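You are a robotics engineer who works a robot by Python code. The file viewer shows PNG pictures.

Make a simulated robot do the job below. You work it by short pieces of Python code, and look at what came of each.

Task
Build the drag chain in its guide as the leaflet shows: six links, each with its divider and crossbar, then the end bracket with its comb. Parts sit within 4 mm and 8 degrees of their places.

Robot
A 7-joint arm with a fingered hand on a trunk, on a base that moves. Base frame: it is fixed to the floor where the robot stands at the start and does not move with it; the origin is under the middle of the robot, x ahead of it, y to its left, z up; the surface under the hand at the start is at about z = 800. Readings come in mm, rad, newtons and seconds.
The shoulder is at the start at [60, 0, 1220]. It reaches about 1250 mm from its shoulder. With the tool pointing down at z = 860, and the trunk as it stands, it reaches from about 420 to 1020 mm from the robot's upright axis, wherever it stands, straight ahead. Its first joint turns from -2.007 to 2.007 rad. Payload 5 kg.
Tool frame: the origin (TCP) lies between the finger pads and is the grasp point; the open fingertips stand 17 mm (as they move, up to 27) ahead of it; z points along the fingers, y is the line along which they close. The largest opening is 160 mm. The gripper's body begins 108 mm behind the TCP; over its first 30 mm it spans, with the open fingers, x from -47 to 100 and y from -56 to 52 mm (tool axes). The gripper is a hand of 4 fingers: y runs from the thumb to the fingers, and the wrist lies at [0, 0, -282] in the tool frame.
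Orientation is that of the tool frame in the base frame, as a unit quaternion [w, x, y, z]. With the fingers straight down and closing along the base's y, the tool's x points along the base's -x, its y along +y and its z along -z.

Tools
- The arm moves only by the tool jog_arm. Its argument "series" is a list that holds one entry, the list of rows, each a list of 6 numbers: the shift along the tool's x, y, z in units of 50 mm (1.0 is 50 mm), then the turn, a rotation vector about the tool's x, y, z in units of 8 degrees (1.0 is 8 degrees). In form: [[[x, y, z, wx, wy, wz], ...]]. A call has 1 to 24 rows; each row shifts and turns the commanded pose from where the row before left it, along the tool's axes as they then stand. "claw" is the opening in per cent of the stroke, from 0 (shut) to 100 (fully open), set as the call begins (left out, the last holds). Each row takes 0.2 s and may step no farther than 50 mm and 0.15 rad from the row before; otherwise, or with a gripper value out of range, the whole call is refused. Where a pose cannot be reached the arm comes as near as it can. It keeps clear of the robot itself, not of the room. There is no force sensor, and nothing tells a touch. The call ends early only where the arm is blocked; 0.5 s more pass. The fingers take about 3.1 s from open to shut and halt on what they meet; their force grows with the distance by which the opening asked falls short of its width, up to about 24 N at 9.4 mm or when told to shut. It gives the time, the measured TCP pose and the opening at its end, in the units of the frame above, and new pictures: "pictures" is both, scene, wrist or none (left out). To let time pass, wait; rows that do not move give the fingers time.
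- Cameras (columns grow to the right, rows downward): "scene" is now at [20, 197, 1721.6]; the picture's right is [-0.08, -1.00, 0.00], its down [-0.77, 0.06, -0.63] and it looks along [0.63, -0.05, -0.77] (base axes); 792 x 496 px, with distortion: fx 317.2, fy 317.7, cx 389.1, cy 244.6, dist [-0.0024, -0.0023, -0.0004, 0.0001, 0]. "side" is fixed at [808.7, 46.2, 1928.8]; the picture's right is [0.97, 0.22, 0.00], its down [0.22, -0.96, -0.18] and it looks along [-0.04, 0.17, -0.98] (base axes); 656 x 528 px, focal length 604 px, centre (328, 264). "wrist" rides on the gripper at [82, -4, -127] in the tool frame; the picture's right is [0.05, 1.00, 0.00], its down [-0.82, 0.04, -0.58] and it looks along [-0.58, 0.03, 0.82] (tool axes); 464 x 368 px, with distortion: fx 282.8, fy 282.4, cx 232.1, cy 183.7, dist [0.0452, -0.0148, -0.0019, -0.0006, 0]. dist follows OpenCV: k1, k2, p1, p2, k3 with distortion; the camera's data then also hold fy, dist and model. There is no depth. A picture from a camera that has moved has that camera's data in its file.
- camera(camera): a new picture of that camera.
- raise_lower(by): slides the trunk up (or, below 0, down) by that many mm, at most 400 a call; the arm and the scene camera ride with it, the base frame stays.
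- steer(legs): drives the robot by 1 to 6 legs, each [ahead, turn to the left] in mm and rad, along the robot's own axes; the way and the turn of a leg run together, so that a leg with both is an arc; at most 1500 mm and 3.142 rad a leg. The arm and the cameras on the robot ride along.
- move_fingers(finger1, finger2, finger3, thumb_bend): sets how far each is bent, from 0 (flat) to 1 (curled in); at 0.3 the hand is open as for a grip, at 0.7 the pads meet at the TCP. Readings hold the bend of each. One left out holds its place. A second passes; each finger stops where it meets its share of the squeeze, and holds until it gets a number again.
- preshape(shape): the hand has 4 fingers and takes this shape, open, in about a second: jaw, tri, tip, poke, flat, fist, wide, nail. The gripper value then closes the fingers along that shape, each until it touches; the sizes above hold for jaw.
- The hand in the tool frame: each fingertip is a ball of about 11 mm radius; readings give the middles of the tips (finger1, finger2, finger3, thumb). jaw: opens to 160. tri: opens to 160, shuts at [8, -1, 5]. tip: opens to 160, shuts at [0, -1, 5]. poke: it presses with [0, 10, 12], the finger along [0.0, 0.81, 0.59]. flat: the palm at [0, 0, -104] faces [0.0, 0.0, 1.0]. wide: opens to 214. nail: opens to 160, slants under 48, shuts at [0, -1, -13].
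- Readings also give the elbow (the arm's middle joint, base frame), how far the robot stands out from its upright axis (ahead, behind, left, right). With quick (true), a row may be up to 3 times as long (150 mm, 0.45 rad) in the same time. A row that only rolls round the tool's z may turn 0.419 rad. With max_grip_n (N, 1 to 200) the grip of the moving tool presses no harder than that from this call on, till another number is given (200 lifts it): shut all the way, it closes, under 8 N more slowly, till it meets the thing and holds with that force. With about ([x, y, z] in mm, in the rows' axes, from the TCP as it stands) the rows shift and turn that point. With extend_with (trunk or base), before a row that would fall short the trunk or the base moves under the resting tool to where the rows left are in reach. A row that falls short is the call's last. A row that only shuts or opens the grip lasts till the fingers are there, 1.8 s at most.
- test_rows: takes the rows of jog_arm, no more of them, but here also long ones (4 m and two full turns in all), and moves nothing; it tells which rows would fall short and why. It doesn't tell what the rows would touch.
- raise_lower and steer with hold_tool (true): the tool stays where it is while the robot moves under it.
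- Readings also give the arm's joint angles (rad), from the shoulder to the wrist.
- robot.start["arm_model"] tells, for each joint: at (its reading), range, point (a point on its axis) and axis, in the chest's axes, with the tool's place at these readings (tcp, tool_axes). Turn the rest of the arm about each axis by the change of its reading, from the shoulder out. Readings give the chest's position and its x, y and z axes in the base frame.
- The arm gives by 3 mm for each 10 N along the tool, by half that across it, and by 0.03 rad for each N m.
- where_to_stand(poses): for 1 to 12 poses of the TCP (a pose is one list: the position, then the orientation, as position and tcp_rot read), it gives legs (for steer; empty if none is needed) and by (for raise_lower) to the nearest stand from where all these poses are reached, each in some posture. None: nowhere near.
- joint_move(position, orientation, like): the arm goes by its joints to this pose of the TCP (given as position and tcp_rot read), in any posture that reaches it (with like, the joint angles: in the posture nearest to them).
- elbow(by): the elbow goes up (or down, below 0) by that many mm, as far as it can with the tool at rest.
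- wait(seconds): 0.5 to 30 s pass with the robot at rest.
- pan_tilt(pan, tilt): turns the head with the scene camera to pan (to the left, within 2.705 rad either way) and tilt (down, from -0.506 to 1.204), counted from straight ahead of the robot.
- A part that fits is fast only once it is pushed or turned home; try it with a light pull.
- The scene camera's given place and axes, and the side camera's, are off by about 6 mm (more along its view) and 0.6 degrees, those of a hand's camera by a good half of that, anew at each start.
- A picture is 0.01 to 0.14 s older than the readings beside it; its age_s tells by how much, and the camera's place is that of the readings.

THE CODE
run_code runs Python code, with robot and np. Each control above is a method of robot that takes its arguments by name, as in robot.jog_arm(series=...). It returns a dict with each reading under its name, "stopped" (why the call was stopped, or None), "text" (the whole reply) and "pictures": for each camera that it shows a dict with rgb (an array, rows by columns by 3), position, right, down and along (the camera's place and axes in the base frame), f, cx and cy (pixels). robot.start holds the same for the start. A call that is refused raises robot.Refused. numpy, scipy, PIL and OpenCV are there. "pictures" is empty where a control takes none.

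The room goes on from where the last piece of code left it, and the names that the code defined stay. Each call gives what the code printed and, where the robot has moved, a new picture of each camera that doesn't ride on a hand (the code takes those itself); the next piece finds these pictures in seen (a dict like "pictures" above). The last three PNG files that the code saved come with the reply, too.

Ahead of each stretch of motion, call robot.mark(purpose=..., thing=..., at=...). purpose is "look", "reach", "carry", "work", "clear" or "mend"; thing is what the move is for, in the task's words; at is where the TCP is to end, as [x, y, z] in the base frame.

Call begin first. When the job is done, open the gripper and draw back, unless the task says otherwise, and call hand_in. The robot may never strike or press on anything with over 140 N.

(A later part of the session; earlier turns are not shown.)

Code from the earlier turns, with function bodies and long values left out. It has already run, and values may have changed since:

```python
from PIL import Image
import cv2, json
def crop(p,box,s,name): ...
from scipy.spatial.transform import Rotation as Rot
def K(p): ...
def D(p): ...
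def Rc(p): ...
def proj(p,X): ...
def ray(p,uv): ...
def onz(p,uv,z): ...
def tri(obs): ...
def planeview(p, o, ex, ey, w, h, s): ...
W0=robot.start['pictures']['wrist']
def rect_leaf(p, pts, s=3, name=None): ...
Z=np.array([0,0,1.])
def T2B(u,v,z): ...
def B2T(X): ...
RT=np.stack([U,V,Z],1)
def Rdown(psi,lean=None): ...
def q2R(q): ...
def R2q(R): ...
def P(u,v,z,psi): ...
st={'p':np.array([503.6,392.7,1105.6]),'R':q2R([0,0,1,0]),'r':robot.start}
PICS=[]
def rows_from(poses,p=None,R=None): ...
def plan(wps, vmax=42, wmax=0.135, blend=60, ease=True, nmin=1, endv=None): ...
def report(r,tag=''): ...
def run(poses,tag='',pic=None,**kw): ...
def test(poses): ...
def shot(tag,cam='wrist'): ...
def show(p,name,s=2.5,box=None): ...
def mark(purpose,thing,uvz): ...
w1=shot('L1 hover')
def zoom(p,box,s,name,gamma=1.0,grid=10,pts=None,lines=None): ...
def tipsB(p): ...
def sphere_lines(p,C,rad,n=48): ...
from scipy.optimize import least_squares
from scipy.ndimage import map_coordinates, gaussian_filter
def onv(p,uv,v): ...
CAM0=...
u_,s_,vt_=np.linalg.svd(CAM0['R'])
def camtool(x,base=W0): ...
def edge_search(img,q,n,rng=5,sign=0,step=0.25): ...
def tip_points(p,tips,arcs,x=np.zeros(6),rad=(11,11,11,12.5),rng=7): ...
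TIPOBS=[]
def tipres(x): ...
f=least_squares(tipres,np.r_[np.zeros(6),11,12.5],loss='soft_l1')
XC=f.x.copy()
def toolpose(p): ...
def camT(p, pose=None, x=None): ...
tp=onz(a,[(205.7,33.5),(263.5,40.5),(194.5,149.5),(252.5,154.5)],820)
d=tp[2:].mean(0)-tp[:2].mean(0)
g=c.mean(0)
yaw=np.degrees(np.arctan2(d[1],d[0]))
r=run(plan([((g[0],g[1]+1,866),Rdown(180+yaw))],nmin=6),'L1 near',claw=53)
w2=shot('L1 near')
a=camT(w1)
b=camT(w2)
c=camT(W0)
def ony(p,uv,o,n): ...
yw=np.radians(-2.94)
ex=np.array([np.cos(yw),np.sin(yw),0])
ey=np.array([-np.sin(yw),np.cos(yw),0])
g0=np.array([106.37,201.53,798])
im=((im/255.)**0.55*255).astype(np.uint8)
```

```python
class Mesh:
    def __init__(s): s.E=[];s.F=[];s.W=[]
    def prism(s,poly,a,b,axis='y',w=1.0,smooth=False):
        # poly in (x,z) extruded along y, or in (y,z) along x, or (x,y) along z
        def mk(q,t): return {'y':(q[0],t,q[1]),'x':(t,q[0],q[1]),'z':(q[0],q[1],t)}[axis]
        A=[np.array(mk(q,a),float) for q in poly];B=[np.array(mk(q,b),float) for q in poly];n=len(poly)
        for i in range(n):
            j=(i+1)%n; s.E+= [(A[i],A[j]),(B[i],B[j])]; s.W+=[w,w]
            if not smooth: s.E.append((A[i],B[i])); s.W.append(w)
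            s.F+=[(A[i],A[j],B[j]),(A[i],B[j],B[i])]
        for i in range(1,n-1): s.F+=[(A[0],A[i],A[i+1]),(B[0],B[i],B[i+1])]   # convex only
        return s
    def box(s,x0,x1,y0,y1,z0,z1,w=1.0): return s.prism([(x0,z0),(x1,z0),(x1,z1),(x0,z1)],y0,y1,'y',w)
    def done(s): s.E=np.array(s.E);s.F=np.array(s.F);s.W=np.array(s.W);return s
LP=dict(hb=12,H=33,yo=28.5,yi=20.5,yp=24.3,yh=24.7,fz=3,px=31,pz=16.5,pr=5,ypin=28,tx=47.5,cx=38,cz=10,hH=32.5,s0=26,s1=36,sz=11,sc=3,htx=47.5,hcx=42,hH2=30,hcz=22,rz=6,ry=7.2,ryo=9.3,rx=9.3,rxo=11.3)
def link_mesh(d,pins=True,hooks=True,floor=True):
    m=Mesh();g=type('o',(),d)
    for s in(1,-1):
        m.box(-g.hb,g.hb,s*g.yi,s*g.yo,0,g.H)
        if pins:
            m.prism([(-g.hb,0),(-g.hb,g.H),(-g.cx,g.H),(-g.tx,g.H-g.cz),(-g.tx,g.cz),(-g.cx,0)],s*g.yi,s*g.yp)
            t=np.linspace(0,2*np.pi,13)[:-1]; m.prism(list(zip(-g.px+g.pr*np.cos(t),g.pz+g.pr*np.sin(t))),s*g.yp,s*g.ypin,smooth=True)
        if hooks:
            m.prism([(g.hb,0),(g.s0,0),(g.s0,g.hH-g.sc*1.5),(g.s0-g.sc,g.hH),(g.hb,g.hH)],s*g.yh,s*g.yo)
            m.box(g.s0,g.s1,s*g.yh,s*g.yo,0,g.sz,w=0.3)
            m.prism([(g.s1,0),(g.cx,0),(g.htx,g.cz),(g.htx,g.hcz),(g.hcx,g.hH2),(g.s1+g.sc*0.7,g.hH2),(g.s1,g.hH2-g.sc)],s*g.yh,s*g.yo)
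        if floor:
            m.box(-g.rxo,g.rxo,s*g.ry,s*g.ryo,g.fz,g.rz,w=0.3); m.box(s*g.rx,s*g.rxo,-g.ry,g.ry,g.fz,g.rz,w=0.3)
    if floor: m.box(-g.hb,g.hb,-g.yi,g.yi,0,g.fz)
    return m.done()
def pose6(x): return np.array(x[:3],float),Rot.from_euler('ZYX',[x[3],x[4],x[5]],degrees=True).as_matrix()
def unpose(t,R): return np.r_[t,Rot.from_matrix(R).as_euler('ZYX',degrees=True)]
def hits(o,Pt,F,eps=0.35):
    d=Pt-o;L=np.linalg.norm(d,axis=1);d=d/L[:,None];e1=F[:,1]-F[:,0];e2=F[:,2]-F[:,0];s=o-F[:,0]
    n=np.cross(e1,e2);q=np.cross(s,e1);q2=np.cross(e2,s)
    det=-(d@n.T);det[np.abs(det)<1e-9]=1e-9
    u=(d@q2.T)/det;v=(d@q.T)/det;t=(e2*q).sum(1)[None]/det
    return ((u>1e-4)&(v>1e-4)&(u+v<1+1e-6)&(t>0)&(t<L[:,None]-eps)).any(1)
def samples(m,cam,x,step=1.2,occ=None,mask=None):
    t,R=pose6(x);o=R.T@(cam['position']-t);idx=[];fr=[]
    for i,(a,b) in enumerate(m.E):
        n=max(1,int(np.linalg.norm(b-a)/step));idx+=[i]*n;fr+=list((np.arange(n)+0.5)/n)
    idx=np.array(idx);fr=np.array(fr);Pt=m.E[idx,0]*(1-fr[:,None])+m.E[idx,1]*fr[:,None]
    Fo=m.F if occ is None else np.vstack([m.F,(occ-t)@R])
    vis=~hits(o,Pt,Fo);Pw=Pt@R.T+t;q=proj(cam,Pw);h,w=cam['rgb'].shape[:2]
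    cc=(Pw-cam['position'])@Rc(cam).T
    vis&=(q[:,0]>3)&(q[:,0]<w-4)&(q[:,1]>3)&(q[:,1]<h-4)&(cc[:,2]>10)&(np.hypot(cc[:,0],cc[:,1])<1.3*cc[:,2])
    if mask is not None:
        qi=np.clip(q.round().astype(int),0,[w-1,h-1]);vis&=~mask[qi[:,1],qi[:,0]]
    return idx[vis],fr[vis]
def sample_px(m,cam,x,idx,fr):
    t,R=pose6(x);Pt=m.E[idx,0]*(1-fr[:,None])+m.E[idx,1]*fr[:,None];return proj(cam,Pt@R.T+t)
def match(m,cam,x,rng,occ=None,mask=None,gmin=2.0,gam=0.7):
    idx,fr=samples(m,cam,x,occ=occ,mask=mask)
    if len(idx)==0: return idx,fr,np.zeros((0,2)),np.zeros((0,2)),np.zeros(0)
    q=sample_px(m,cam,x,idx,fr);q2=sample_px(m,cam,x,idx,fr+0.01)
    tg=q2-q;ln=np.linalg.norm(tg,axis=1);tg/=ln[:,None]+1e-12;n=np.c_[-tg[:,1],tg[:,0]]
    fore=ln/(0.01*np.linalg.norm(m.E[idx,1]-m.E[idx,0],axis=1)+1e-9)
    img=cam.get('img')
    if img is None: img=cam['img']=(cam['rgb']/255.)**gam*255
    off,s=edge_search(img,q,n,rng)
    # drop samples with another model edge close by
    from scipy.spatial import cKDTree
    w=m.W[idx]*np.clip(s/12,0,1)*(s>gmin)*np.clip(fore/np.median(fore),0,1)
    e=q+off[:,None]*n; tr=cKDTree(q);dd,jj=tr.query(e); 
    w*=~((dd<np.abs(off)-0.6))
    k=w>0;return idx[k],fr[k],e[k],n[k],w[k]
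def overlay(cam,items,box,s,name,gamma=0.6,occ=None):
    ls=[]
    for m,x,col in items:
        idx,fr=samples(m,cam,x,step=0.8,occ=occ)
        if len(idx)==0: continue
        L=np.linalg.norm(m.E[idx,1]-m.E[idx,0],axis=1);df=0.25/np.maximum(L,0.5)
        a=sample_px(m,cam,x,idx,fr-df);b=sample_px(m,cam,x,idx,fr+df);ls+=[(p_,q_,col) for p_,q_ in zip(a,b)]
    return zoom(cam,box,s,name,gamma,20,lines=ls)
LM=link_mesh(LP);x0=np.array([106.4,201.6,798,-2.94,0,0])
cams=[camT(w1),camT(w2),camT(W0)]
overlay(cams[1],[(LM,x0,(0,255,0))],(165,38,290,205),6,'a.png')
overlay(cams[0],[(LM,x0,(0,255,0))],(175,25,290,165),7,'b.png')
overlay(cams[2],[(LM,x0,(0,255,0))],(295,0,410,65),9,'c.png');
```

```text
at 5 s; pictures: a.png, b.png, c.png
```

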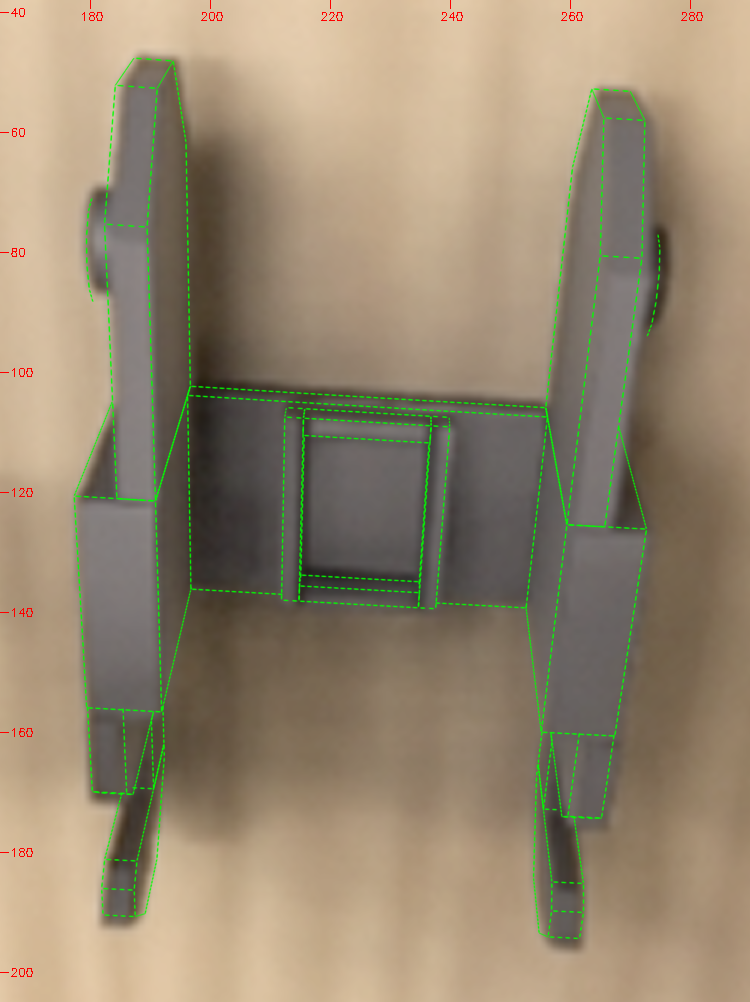

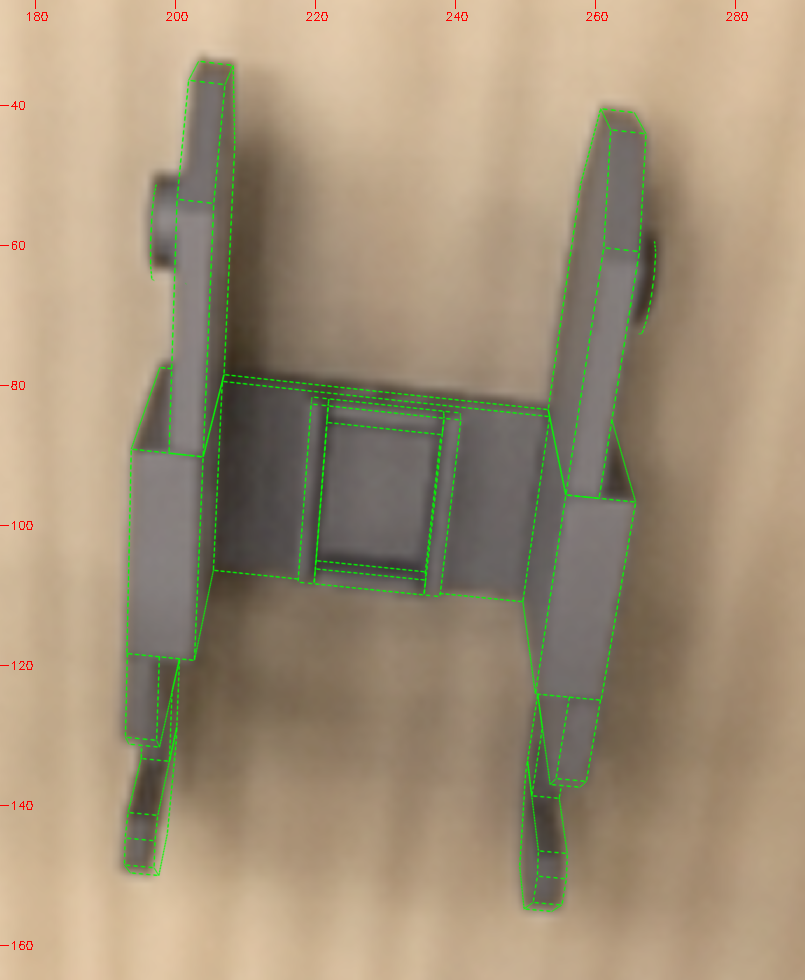

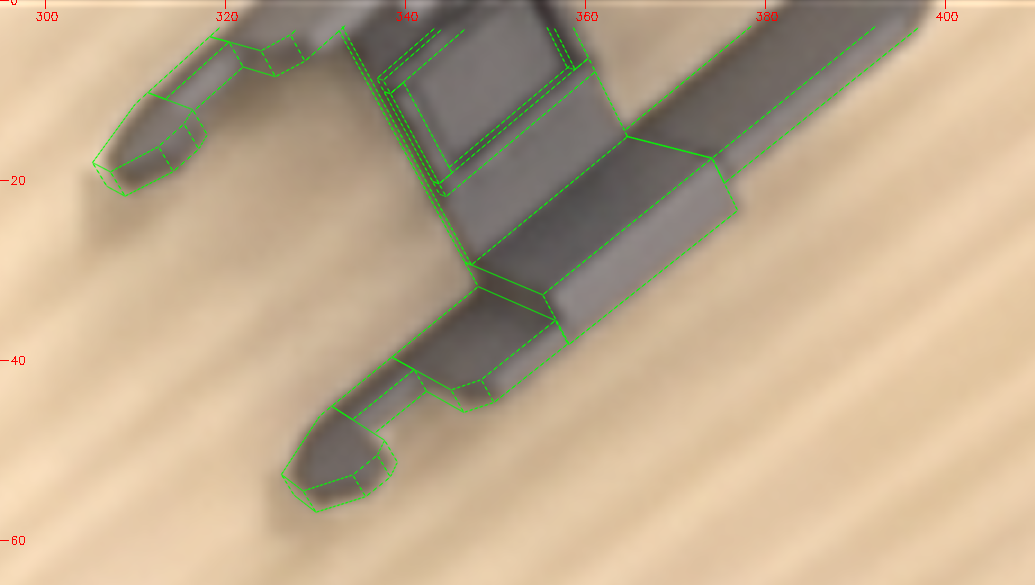

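```python
def shifted(cam,d):
    o=dict(cam);o['position']=cam['position']+d[:3];M=Rc(cam)@Rot.from_rotvec(np.radians(d[3:6])).as_matrix().T;o['right'],o['down'],o['along']=M;return o
def fit_shape(meshf,par,free,views,poses,sig=1.0,rngs=(3,2,1.5,1.5),camsig=(0.7,0.08),posefree=4,occ=None):
    # views: list of (cam, pose index, mask)
    par=dict(par);p0=np.array([par[k] for k in free],float);poses=[np.array(p,float) for p in poses];nv=len(views);dv=np.zeros((nv,6));npz=len(poses)
    for rng in rngs:
        m=meshf(par);M=[match(m,shifted(c,dv[i]),poses[k],rng,mask=mk,occ=occ) for i,(c,k,mk) in enumerate(views)]
        def res(z):
            d=dict(par);d.update(zip(free,z[:len(free)]));mm=meshf(d);ps=z[len(free):len(free)+posefree*npz].reshape(npz,posefree);dd=z[len(free)+posefree*npz:].reshape(nv,6)
            r=[(z[:len(free)]-p0)/sig,(dd[:,:3]/camsig[0]).ravel(),(dd[:,3:]/camsig[1]).ravel()]
            for i,(c,k,mk) in enumerate(views):
                idx,fr,e,n,w=M[i]
                if len(idx): r.append(((sample_px(mm,shifted(c,dd[i]),np.r_[ps[k],poses[k][posefree:]],idx,fr)-e)*n).sum(1)*np.sqrt(w)/0.5)
            return np.concatenate(r)
        z=np.r_[[par[k] for k in free],np.concatenate([p[:posefree] for p in poses]),dv.ravel()]
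        f=least_squares(res,z,loss='cauchy',f_scale=1.5,max_nfev=12,x_scale='jac');z=f.x
        par.update(zip(free,z[:len(free)]));ps=z[len(free):len(free)+posefree*npz].reshape(npz,posefree);dv=z[len(free)+posefree*npz:].reshape(nv,6)
        poses=[np.r_[ps[k],poses[k][posefree:]] for k in range(npz)]
    return par,poses,dv
def fit_pose(m,cams,x,free=(0,1,2,3),prior=None,rngs=(5,3,2,1.5),masks=None,occ=None,verbose=True):
    x=np.array(x,float);xi=x.copy();free=list(free);prior=np.array(prior if prior is not None else [20,20,20,20,10,10],float)
    for rng in rngs:
        M=[match(m,c,x,rng,mask=None if masks is None else masks[i],occ=occ) for i,c in enumerate(cams)]
        def res(z):
            y=x.copy();y[free]=z;r=[(z-xi[free])/prior[free]]
            for c,(idx,fr,e,n,w) in zip(cams,M):
                if len(idx): r.append(((sample_px(m,c,y,idx,fr)-e)*n).sum(1)*np.sqrt(w)/0.5)
            return np.concatenate(r)
        f=least_squares(res,x[free],loss='cauchy',f_scale=max(1.0,rng/1.5),max_nfev=15);x[free]=f.x
    if verbose: print('pose',x,'n',[len(a[0]) for a in M],'med px %.2f'%(np.median(np.abs(f.fun))*0.5))
    return x
import time;t0=time.time()
LP['px']=32;LP['pz']=16.3
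free=['hb','H','yo','yi','yp','yh','fz','ypin','tx','cx','cz','hH','s0','s1','sz','sc','htx','hcx','hH2','hcz','rz','ry','ryo','rx','rxo']
LP1,poses,dv=fit_shape(link_mesh,LP,free,[(c,0,None) for c in cams],[x0])
print({k:round(float(v),2) for k,v in LP1.items()},poses,dv,time.time()-t0)
LM=link_mesh(LP1);xL=poses[0]
overlay(shifted(cams[1],dv[1]),[(LM,xL,(0,255,0))],(165,38,290,205),6,'a.png')
overlay(shifted(cams[2],dv[2]),[(LM,xL,(0,255,0))],(295,0,410,65),9,'c.png');
```

```text
{'hb': 12.08, 'H': 36.02, 'yo': 28.17, 'yi': 20.45, 'yp': 24.06, 'yh': 24.8, 'fz': 2.97, 'px': 32.0, 'pz': 16.3, 'pr': 5.0, 'ypin': 28.36, 'tx': 47.08, 'cx': 36.61, 'cz': 10.91, 'hH': 37.01, 's0': 25.55, 's1': 36.8, 'sz': 11.82, 'sc': 3.45, 'htx': 46.82, 'hcx': 42.48, 'hH2': 32.25, 'hcz': 22.71, 'rz': 6.19, 'ry': 7.88, 'ryo': 7.93, 'rx': 9.02, 'rxo': 10.82} [array([105.62, 202.69, 797.97,  -3.24,   0.  ,   0.  ])] [[ 0.1  -0.02 -0.02  0.31  0.01  0.03]
 [ 0.12 -0.3  -0.5   0.36  0.01 -0.01]
 [-0.23  0.33  2.08  0.03  0.03 -0.03]] 4.514441013336182
at 5 s; pictures: a.png, c.png
```

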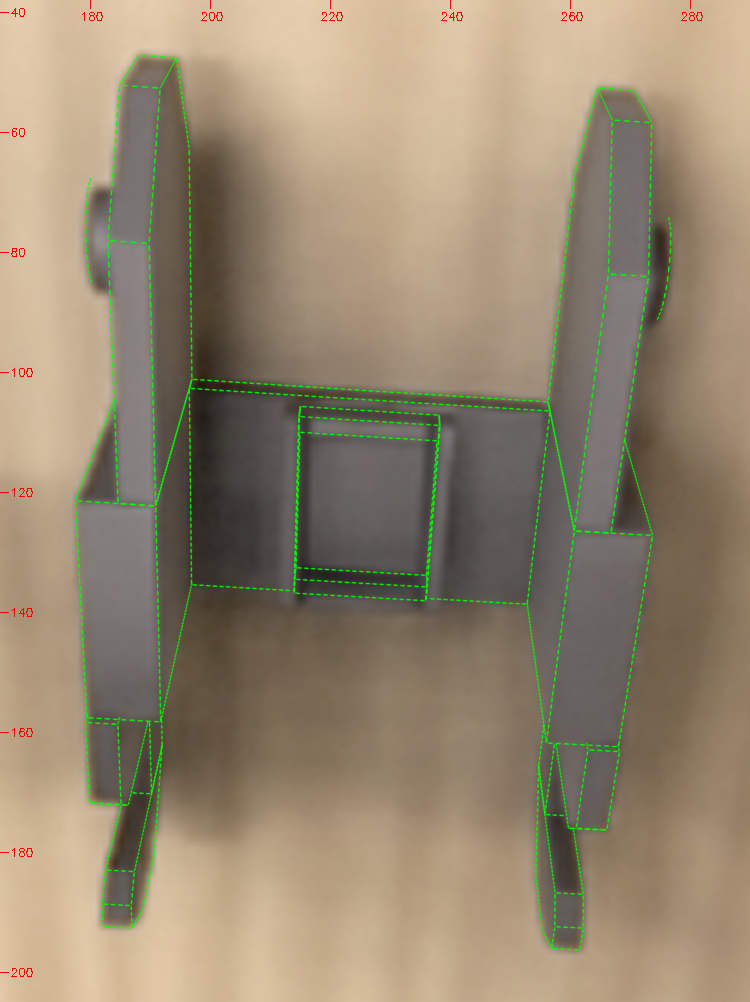

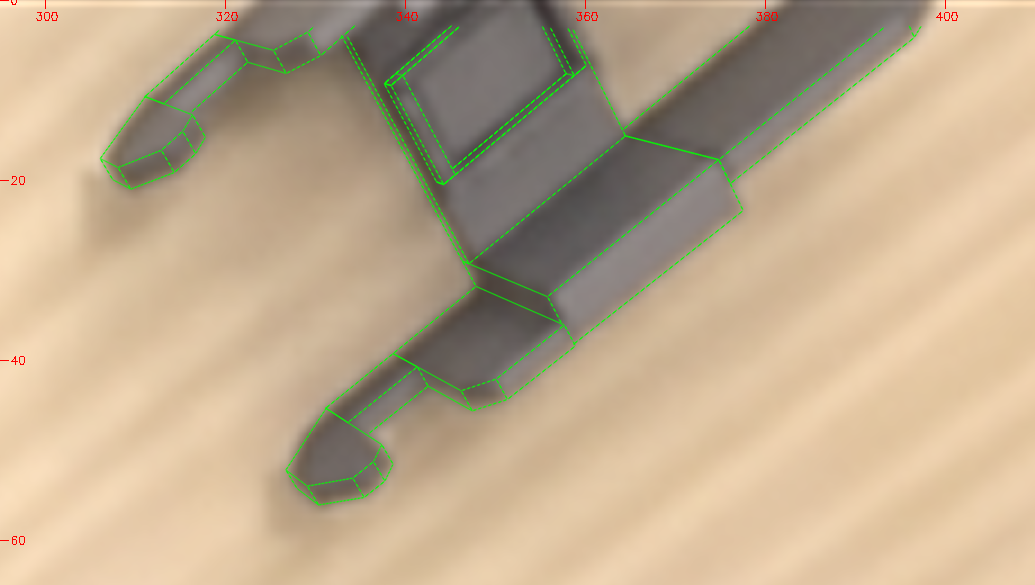

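```python
AM=robot.start['arm_model']
def fk(q,chest_p,chest_ax,full=False):
    T=np.eye(4);pts=[]
    for i in range(7):
        a=np.array(AM['axis'][i]);a=a/np.linalg.norm(a);p=np.array(AM['point'][i]);pts.append(T[:3,:3]@p+T[:3,3])
        Rj=Rot.from_rotvec(a*(q[i]-AM['at'][i])).as_matrix();Ti=np.eye(4);Ti[:3,:3]=Rj;Ti[:3,3]=p-Rj@p;T=T@Ti
    C=np.array(chest_ax).T
    t=np.array(chest_p)+C@(T[:3,:3]@AM['tcp']+T[:3,3]);R=C@T[:3,:3]@np.array(AM['tool_axes']).T
    return (t,R,np.array(chest_p)+np.array(pts)@C.T) if full else (t,R)
def cmp(p):
    r=p['r'];R1=q2R(r['tcp_rot']);R2=Rc(p).T@CAM0['R'];t2=p['position']-R2@CAM0['t'];t3,R3=fk(r['joint angles'],r['chest position'],r['chest axes'])
    e=lambda t:RT.T@(t-p['cp']);ea=lambda R:np.degrees(RT.T@Rot.from_matrix(R@p['cR'].T).as_rotvec())
    print(p['tag'].ljust(12),'read',e(np.array(r['position'])),ea(R1),'cam',e(t2),ea(R2),'fk',e(t3),ea(R3))
for p in PICS: cmp(p)
for i in range(3):
    p=robot.camera(camera='wrist')['pictures']['wrist'];print(p['position'],p['along'].round(4).tolist(),np.abs(p['rgb'].astype(int)-w2['rgb']).mean())
```

```text
start        read [ 0.01  0.28 -0.6 ] [ 0.    0.   -0.11] cam [ 1.49 -0.86 -0.2 ] [-0.02 -0.01 -0.07] fk [-0.48  0.43  0.46] [ 0.01  0.08 -0.08]
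L1 hover     read [-0.73  1.44  0.8 ] [ 0.15 -0.06 -0.22] cam [-0.71  2.05  1.72] [ 0.17 -0.07 -0.27] fk [-1.62  2.56  1.62] [ 0.18  0.07 -0.17]
L1 near      read [-0.95  1.75  0.1 ] [0.   0.   0.26] cam [-0.2   0.86  0.45] [-0.18 -0.04  0.05] fk [-0.8   2.1   1.23] [-0.09  0.02  0.19]
[387.1 596.7 993.9] [0.421, -0.395, -0.8166] 2.0317497501249377
[387.1 596.7 993.9] [0.421, -0.395, -0.8166] 11.26624187906047
[387.1 596.7 993.9] [0.421, -0.395, -0.8166] 3.332558330209895
at 5 s; pictures: none, as the robot has not moved
```

```python
def toolpose(p):
    r=p['r'];R1=q2R(r['tcp_rot']);R2=Rc(p).T@CAM0['R'];t3,R3=fk(r['joint angles'],r['chest position'],r['chest axes'])
    R=Rot.from_matrix(np.array([R1,R2,R3])).mean().as_matrix();t2=p['position']-R2@CAM0['t']
    return (np.array(r['position'])+t2+t3)/3,R
def camTool(p):
    o=dict(camtool(XC));o['rgb']=p['rgb'];return o
def shot(tag,cam='wrist',n=3):
    ps=[robot.camera(camera=cam)['pictures'][cam] for i in range(n)];p=ps[-1]
    p['rgb']=np.mean([a['rgb'].astype(float) for a in ps],0).round().astype(np.uint8)
    p['tag']=tag;p['cam']=cam; p['r']={k:v for k,v in st['r'].items() if k!='pictures'}; p['cp']=st['p'].copy();p['cR']=st['R'].copy(); PICS.append(p); return p
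LP=dict(LP1);LP.update(H=35.7,hH=36.3,px=31.2,pz=17.8,ry=7.0,ryo=9.2,rx=9.2,rxo=11.2);LM=link_mesh(LP)
xL=fit_pose(LM,[camT(w2)],xL)
xL=fit_pose(LM,[camT(w2),camT(w1)],xL)
# fold the constant offset into my commanded pose
st['p']=st['p']+RT@np.array([-0.7,1.5,0.8])
ZT=798.5
tg=(xL[0],xL[1]+1.5,ZT+32)
r=run(plan([(tg,Rdown(180+xL[3]))],vmax=16),'L1 down',claw=47)
print(r['fingertips'])
w3=shot('L1 at')
r=run([(st['p'],st['R'])],'L1 grip',claw=0)
print(r['fingertips'],r['bend'])
w4=shot('L1 grip'); show(w4,'a.png');cmp(w3);cmp(w4)
```

```text
pose [105.5  202.02 798.9   -3.22   0.     0.  ] n [897] med px 0.19
pose [105.42 201.87 798.58  -3.22   0.     0.  ] n [870, 893] med px 0.24
[L1 down] t=6.2 at [104.75 201.05 826.7 ] err [-0.67 -2.32 -3.8 ] ang [-0.15  0.07  0.12] gap 74.6 stopped None
[[30.3, 123.7, -14.9], [-0.4, 46.6, 5.6], [-29.8, 122.1, -12.5], [-0.3, -50.1, 5.0]]
[L1 grip] t=8.1 at [104.75 201.05 826.8 ] err [-0.67 -2.32 -3.7 ] ang [0.   0.   0.12] gap 50.0 stopped None
[[30.3, 108.4, -2.3], [0.2, 35.3, 5.9], [-30.4, 108.3, -2.8], [0.3, -37.0, 3.4]] [0.16, 0.58, 0.16, 0.57]
L1 at        read [-0.67 -2.32 -3.8 ] [-0.15  0.07  0.12] cam [ 1.24 -2.51 -3.43] [-0.28 -0.04 -0.09] fk [ 0.47 -1.15 -3.36] [-0.22 -0.06 -0.05]
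L1 grip      read [-0.67 -2.32 -3.7 ] [0.   0.   0.12] cam [ 1.23 -2.58 -3.34] [-0.25 -0.03 -0.08] fk [ 0.58 -1.27 -3.31] [-0.22 -0.05 -0.05]
at 8 s; pictures: scene, side, a.png
```

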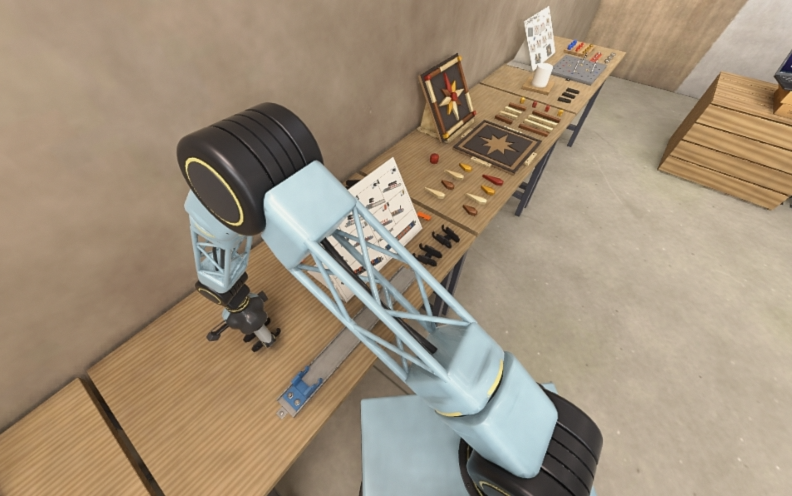

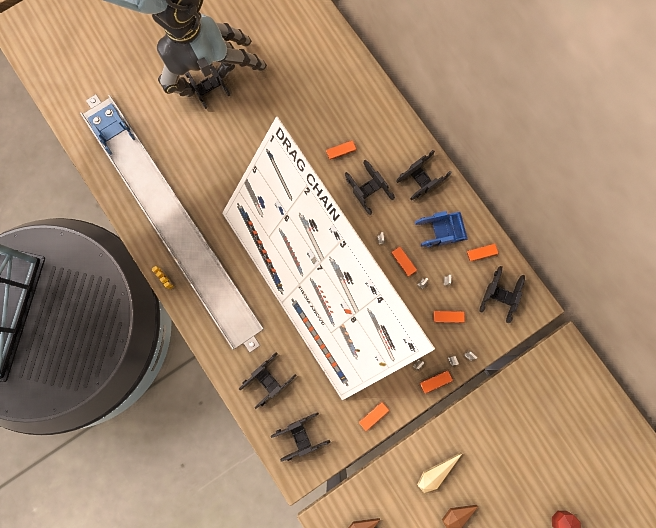

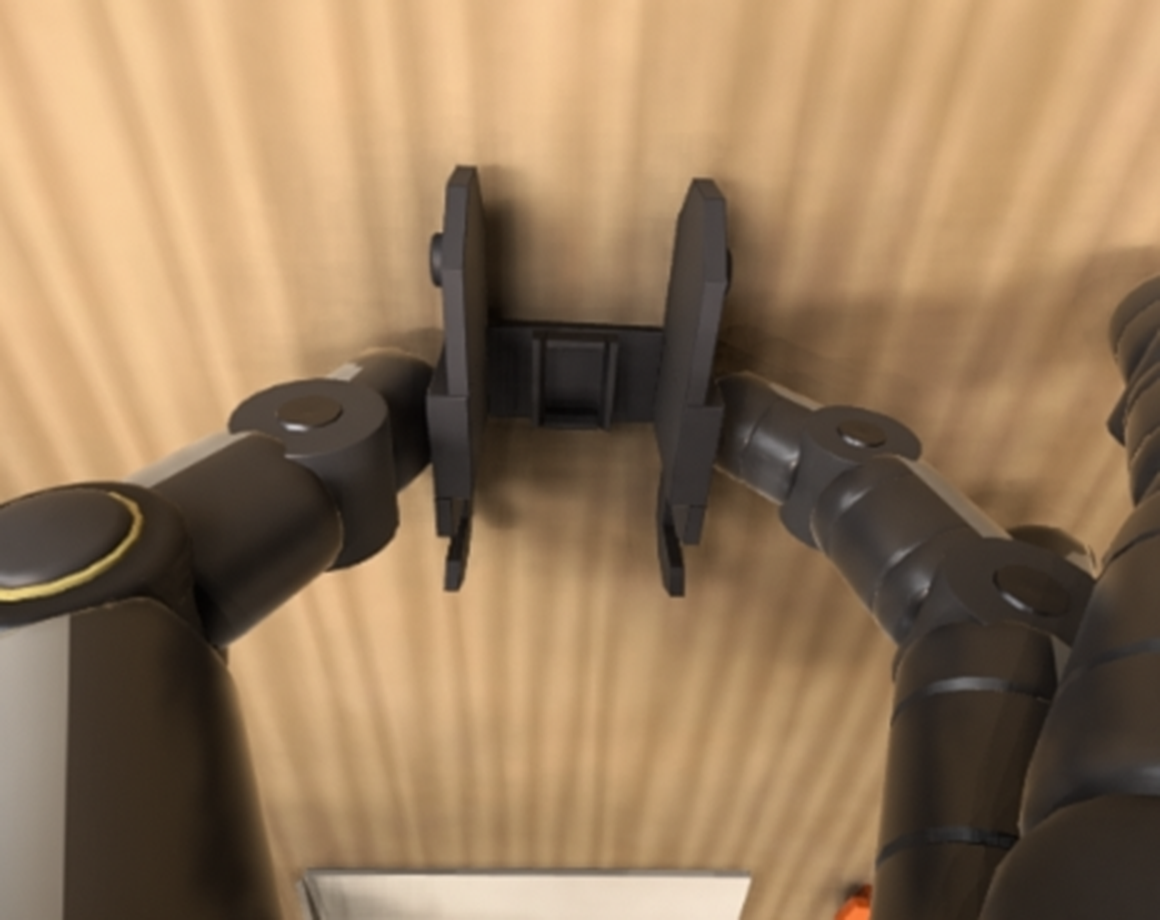

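```python
for p in (w1,w2,w3,w4):
    print(p['tag'],end=' ');x=fit_pose(LM,[camT(p)],xL,free=range(6))
xh=unpose(np.array([0,-1,28.]),Rdown(180).T@RT)
print(xh)
h3=fit_pose(LM,[camTool(w3)],xh,free=range(6),rngs=(8,5,3,2,1.5))
h4=fit_pose(LM,[camTool(w4)],h3,free=range(6))
c=camTool(w4);tips=w4['r']['fingertips']
im=overlay(c,[(LM,h4,(0,255,0))],(120,55,340,250),5.5,None)
ls=sum([sphere_lines(c,np.array(t,float),XC[6] if k<3 else XC[7]) for k,t in enumerate(tips) if k in(1,3)],[])
for a,b in ls: cv2.line(im,tuple(((a-[120,55])*5.5).astype(int).tolist()),tuple(((b-[120,55])*5.5).astype(int).tolist()),(255,0,0),1)
Image.fromarray(im).save('a.png')
c=camTool(w3);tips=w3['r']['fingertips']
im=overlay(c,[(LM,h3,(0,255,0))],(100,55,360,250),5,None)
ls=sum([sphere_lines(c,np.array(t,float),XC[6] if k<3 else XC[7]) for k,t in enumerate(tips) if k in(1,3)],[])
for a,b in ls: cv2.line(im,tuple(((a-[100,55])*5).astype(int).tolist()),tuple(((b-[100,55])*5).astype(int).tolist()),(255,0,0),1)
Image.fromarray(im).save('b.png')
print(robot.test_rows(series=[[[0,0,0,0,0,0]]])['text']); print(tipsB(w4))
```

```text
L1 hover pose [105.16 201.48 798.17  -3.26   0.05  -0.44] n [893] med px 0.16
L1 near pose [105.4  201.8  799.08  -3.22   0.13  -0.54] n [914] med px 0.20
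L1 at pose [106.08 200.85 799.27  -3.17   0.04  -0.49] n [904] med px 0.22
L1 grip pose [106.19 201.59 800.01  -3.18  -0.14  -1.26] n [909] med px 0.21
[  0.  -1.  28. 180.   0. 180.]
pose [ -0.33  -0.41  27.7  179.95  -0.06 179.71] n [901] med px 0.22
pose [ -0.36   0.36  27.04 179.96   0.11 178.88] n [912] med px 0.22
every row is in reach
fingertips at the last pose, as now bent (base frame): [[503.0, 635.0, 832.0], [471.0, 563.0, 824.0], [545.0, 592.0, 832.0], [418.0, 513.0, 826.0]]
[[501.45 636.09 829.1 ]
 [469.39 563.83 820.9 ]
 [543.31 592.13 829.6 ]
 [417.04 513.96 823.4 ]]
at 8 s; pictures: scene, side, a.png, b.png
```

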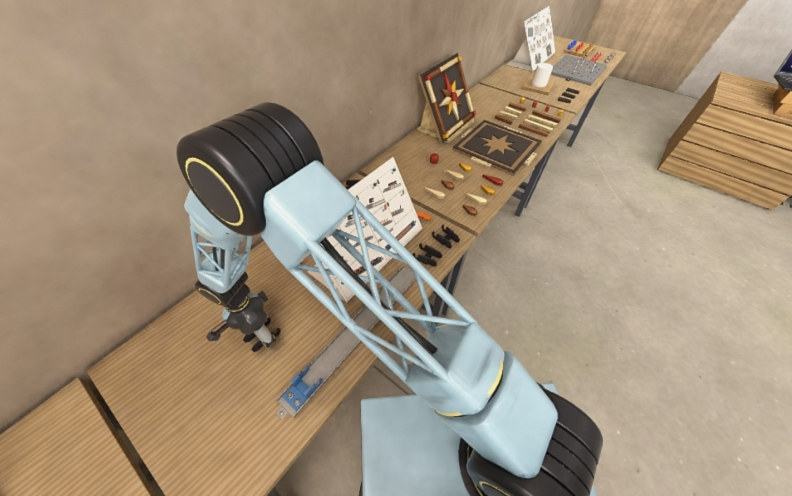

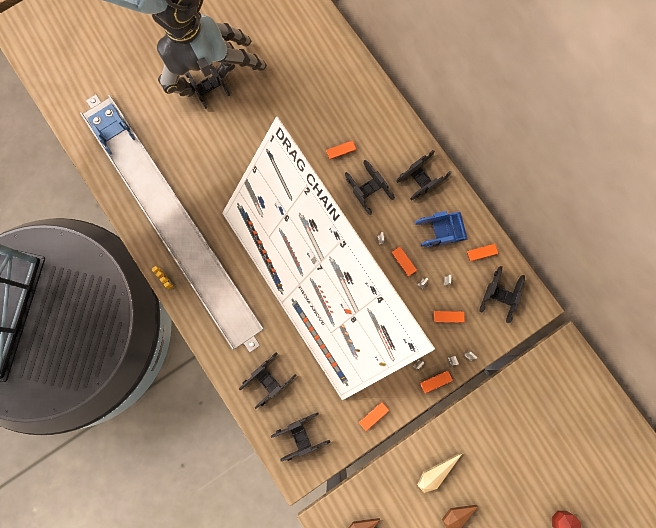

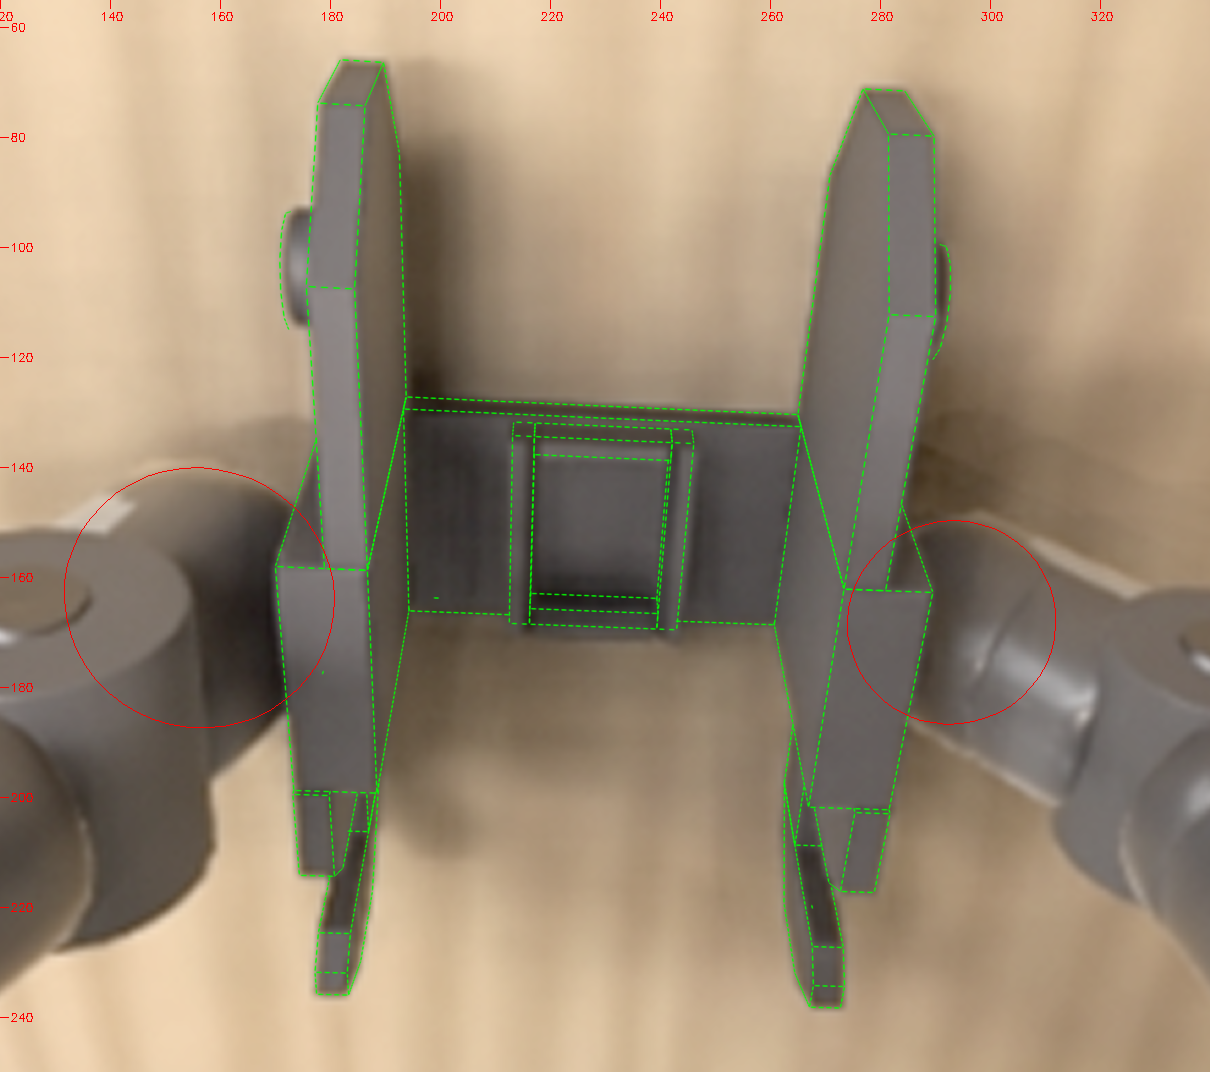

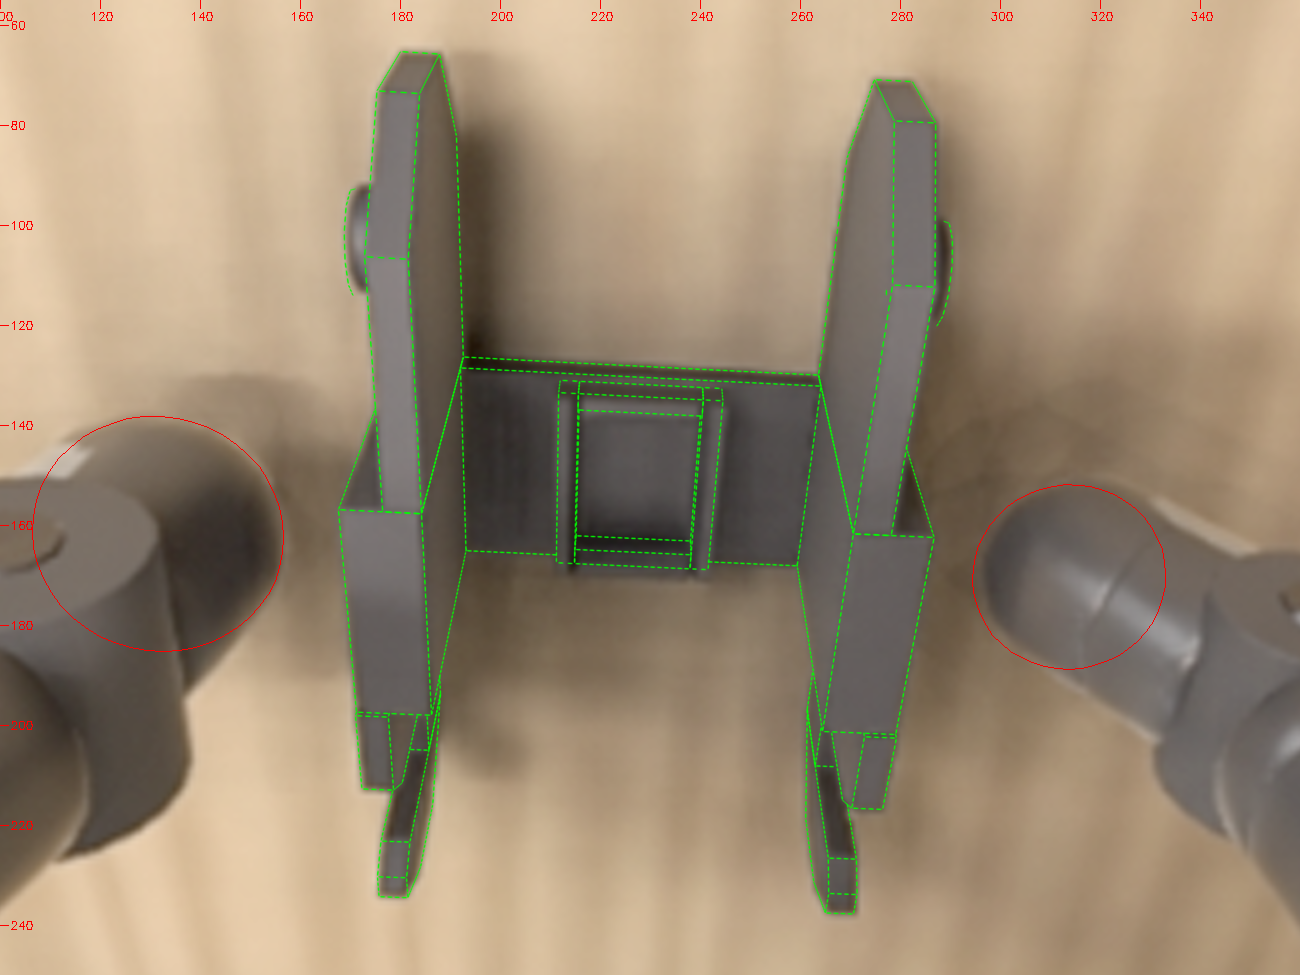

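```python
mark('carry','link 1',(140,-9,829))
r=run(plan([((106,203,885),Rdown(177)),((128,22,885),Rdown(180))],blend=40),'L1 to guide')
w5=shot('L1 to guide'); show(w5,'a.png');cmp(w5)
h5=fit_pose(LM,[camTool(w5)],h4,free=range(6))
```

```text
[L1 to guide] t=10.1 at [125.35  22.41 884.9 ] err [-2.65  0.41 -0.1 ] ang [-0.26  0.02 -0.22] gap 50.0 stopped None
L1 to guide  read [-2.65  0.41 -0.1 ] [-0.26  0.02 -0.22] cam [-0.96 -0.2   0.17] [-0.35 -0.06 -0.27] fk [-3.02 -0.18  0.86] [-0.19 -0.   -0.05]
pose [ -0.29   0.38  27.07 179.98   0.04 178.86] n [871] med px 0.20
at 10 s; pictures: scene, side, a.png
```

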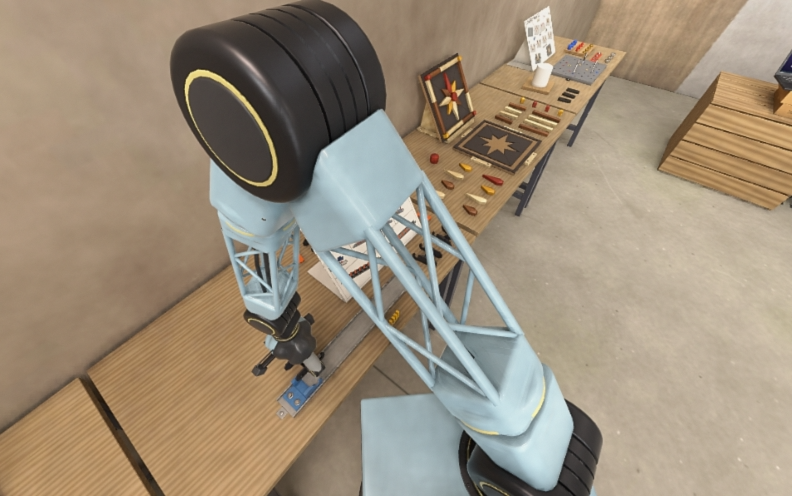

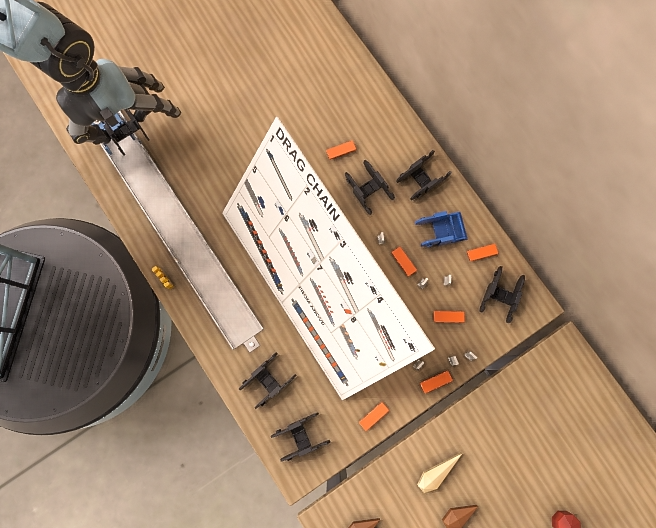

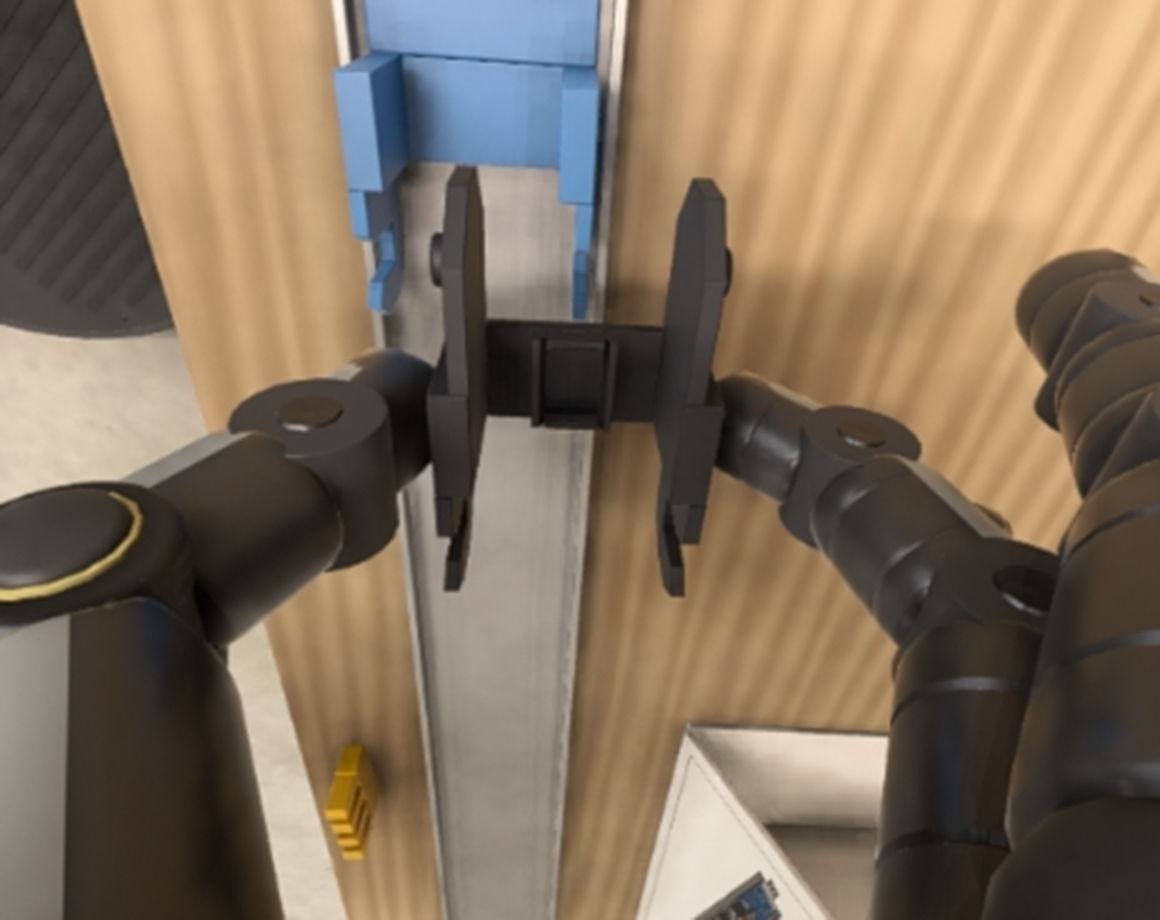

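```python
print(r['fingertips'],r['bend'])
def brk_mesh(d):
    m=link_mesh(d,pins=False,floor=False);m.E=list(m.E);m.F=list(m.F);m.W=list(m.W)
    m.box(-d['hbb'],d['hb'],-d['yi'],d['yi'],0,3);return m.done()
def heldF(m,h,p,pose=None):
    # faces of a held mesh in the table frame
    t,R=toolpose(p) if pose is None else pose;th,Rh=pose6(h);return B2T((m.F@Rh.T+th)@R.T+t)
def held_pose(h,p):
    t,R=toolpose(p);th,Rh=pose6(h);return unpose(B2T(t+R@th),RT.T@R@Rh)
c5=camT(w5)
print(onz(c5,[(134,28),(149,28.5),(225,27),(239,27.5),(140,75),(152,76),(224,81),(237,81.5)],837))
```

```text
[[29.5, 93.9, 5.0], [0.2, 35.3, 5.9], [-30.5, 94.4, 4.3], [0.3, -37.0, 3.4]] [0.27, 0.58, 0.27, 0.57]
[[ 69.48 -30.96 837.  ]
 [ 69.19 -23.06 837.  ]
 [ 66.08  17.27 837.  ]
 [ 65.9   24.7  837.  ]
 [ 93.27 -31.24 837.  ]
 [ 93.38 -24.35 837.  ]
 [ 93.67  17.7  837.  ]
 [ 93.52  25.38 837.  ]]
at 10 s; pictures: none, as the robot has not moved
```

```python
cb=onz(c5,[(140,75),(237,81.5)],837).mean(0)
def brk_mesh(d):
    m=link_mesh(d,pins=False,floor=False);E=m.E.copy();F=m.F.copy()
    for A in (E,F): A[...,0]=np.where(np.abs(A[...,0]+d['hb'])<1e-6,-d['hbb'],A[...,0])
    m.E=list(E);m.F=list(F);m.W=list(m.W)
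    m.box(-d['hbb'],d['hb'],-d['yi'],d['yi'],0,3);return m.done()
BP=dict(LP);BP['hbb']=16
BM=brk_mesh(BP);occ=heldF(LM,h5,w5)
xB=fit_pose(BM,[c5],[cb[0]-12,cb[1],801,0,0,0],occ=occ)
BP2,ps,dv=fit_shape(brk_mesh,BP,['hbb','hH2','s0','s1','sz','sc','htx','hcx','hcz','hH'],[(c5,0,None)],[xB],sig=2,occ=occ);print({k:round(float(v),2) for k,v in BP2.items()},ps,dv)
BM=brk_mesh(BP2);xB=fit_pose(BM,[c5],ps[0],occ=occ); fit_pose(BM,[c5],ps[0],free=range(6),occ=occ)
overlay(c5,[(BM,xB,(0,255,0))],(120,0,270,140),8,'a.png',0.9,occ=occ)
zoom(c5,(120,0,270,140),8,'b.png',0.9);
```

```text
pose [ 81.36  -3.2  802.76  -0.18   0.     0.  ] n [575] med px 0.16
{'hb': 12.08, 'H': 35.7, 'yo': 28.17, 'yi': 20.45, 'yp': 24.06, 'yh': 24.8, 'fz': 2.97, 'px': 31.2, 'pz': 17.8, 'pr': 5.0, 'ypin': 28.36, 'tx': 47.08, 'cx': 36.61, 'cz': 10.91, 'hH': 36.33, 's0': 25.39, 's1': 36.26, 'sz': 13.59, 'sc': 3.21, 'htx': 46.66, 'hcx': 42.98, 'hH2': 31.89, 'hcz': 23.83, 'rz': 6.19, 'ry': 7.0, 'ryo': 9.2, 'rx': 9.2, 'rxo': 11.2, 'hbb': 15.58} [array([ 81.28,  -3.1 , 802.62,  -0.12,   0.  ,   0.  ])] [[-0.    0.   -0.    0.04  0.03  0.  ]]
pose [ 81.41  -3.22 802.61  -0.14   0.     0.  ] n [598] med px 0.16
pose [ 81.48  -3.29 802.5   -0.05  -0.39  -0.1 ] n [609] med px 0.16
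at 10 s; pictures: a.png, b.png
```

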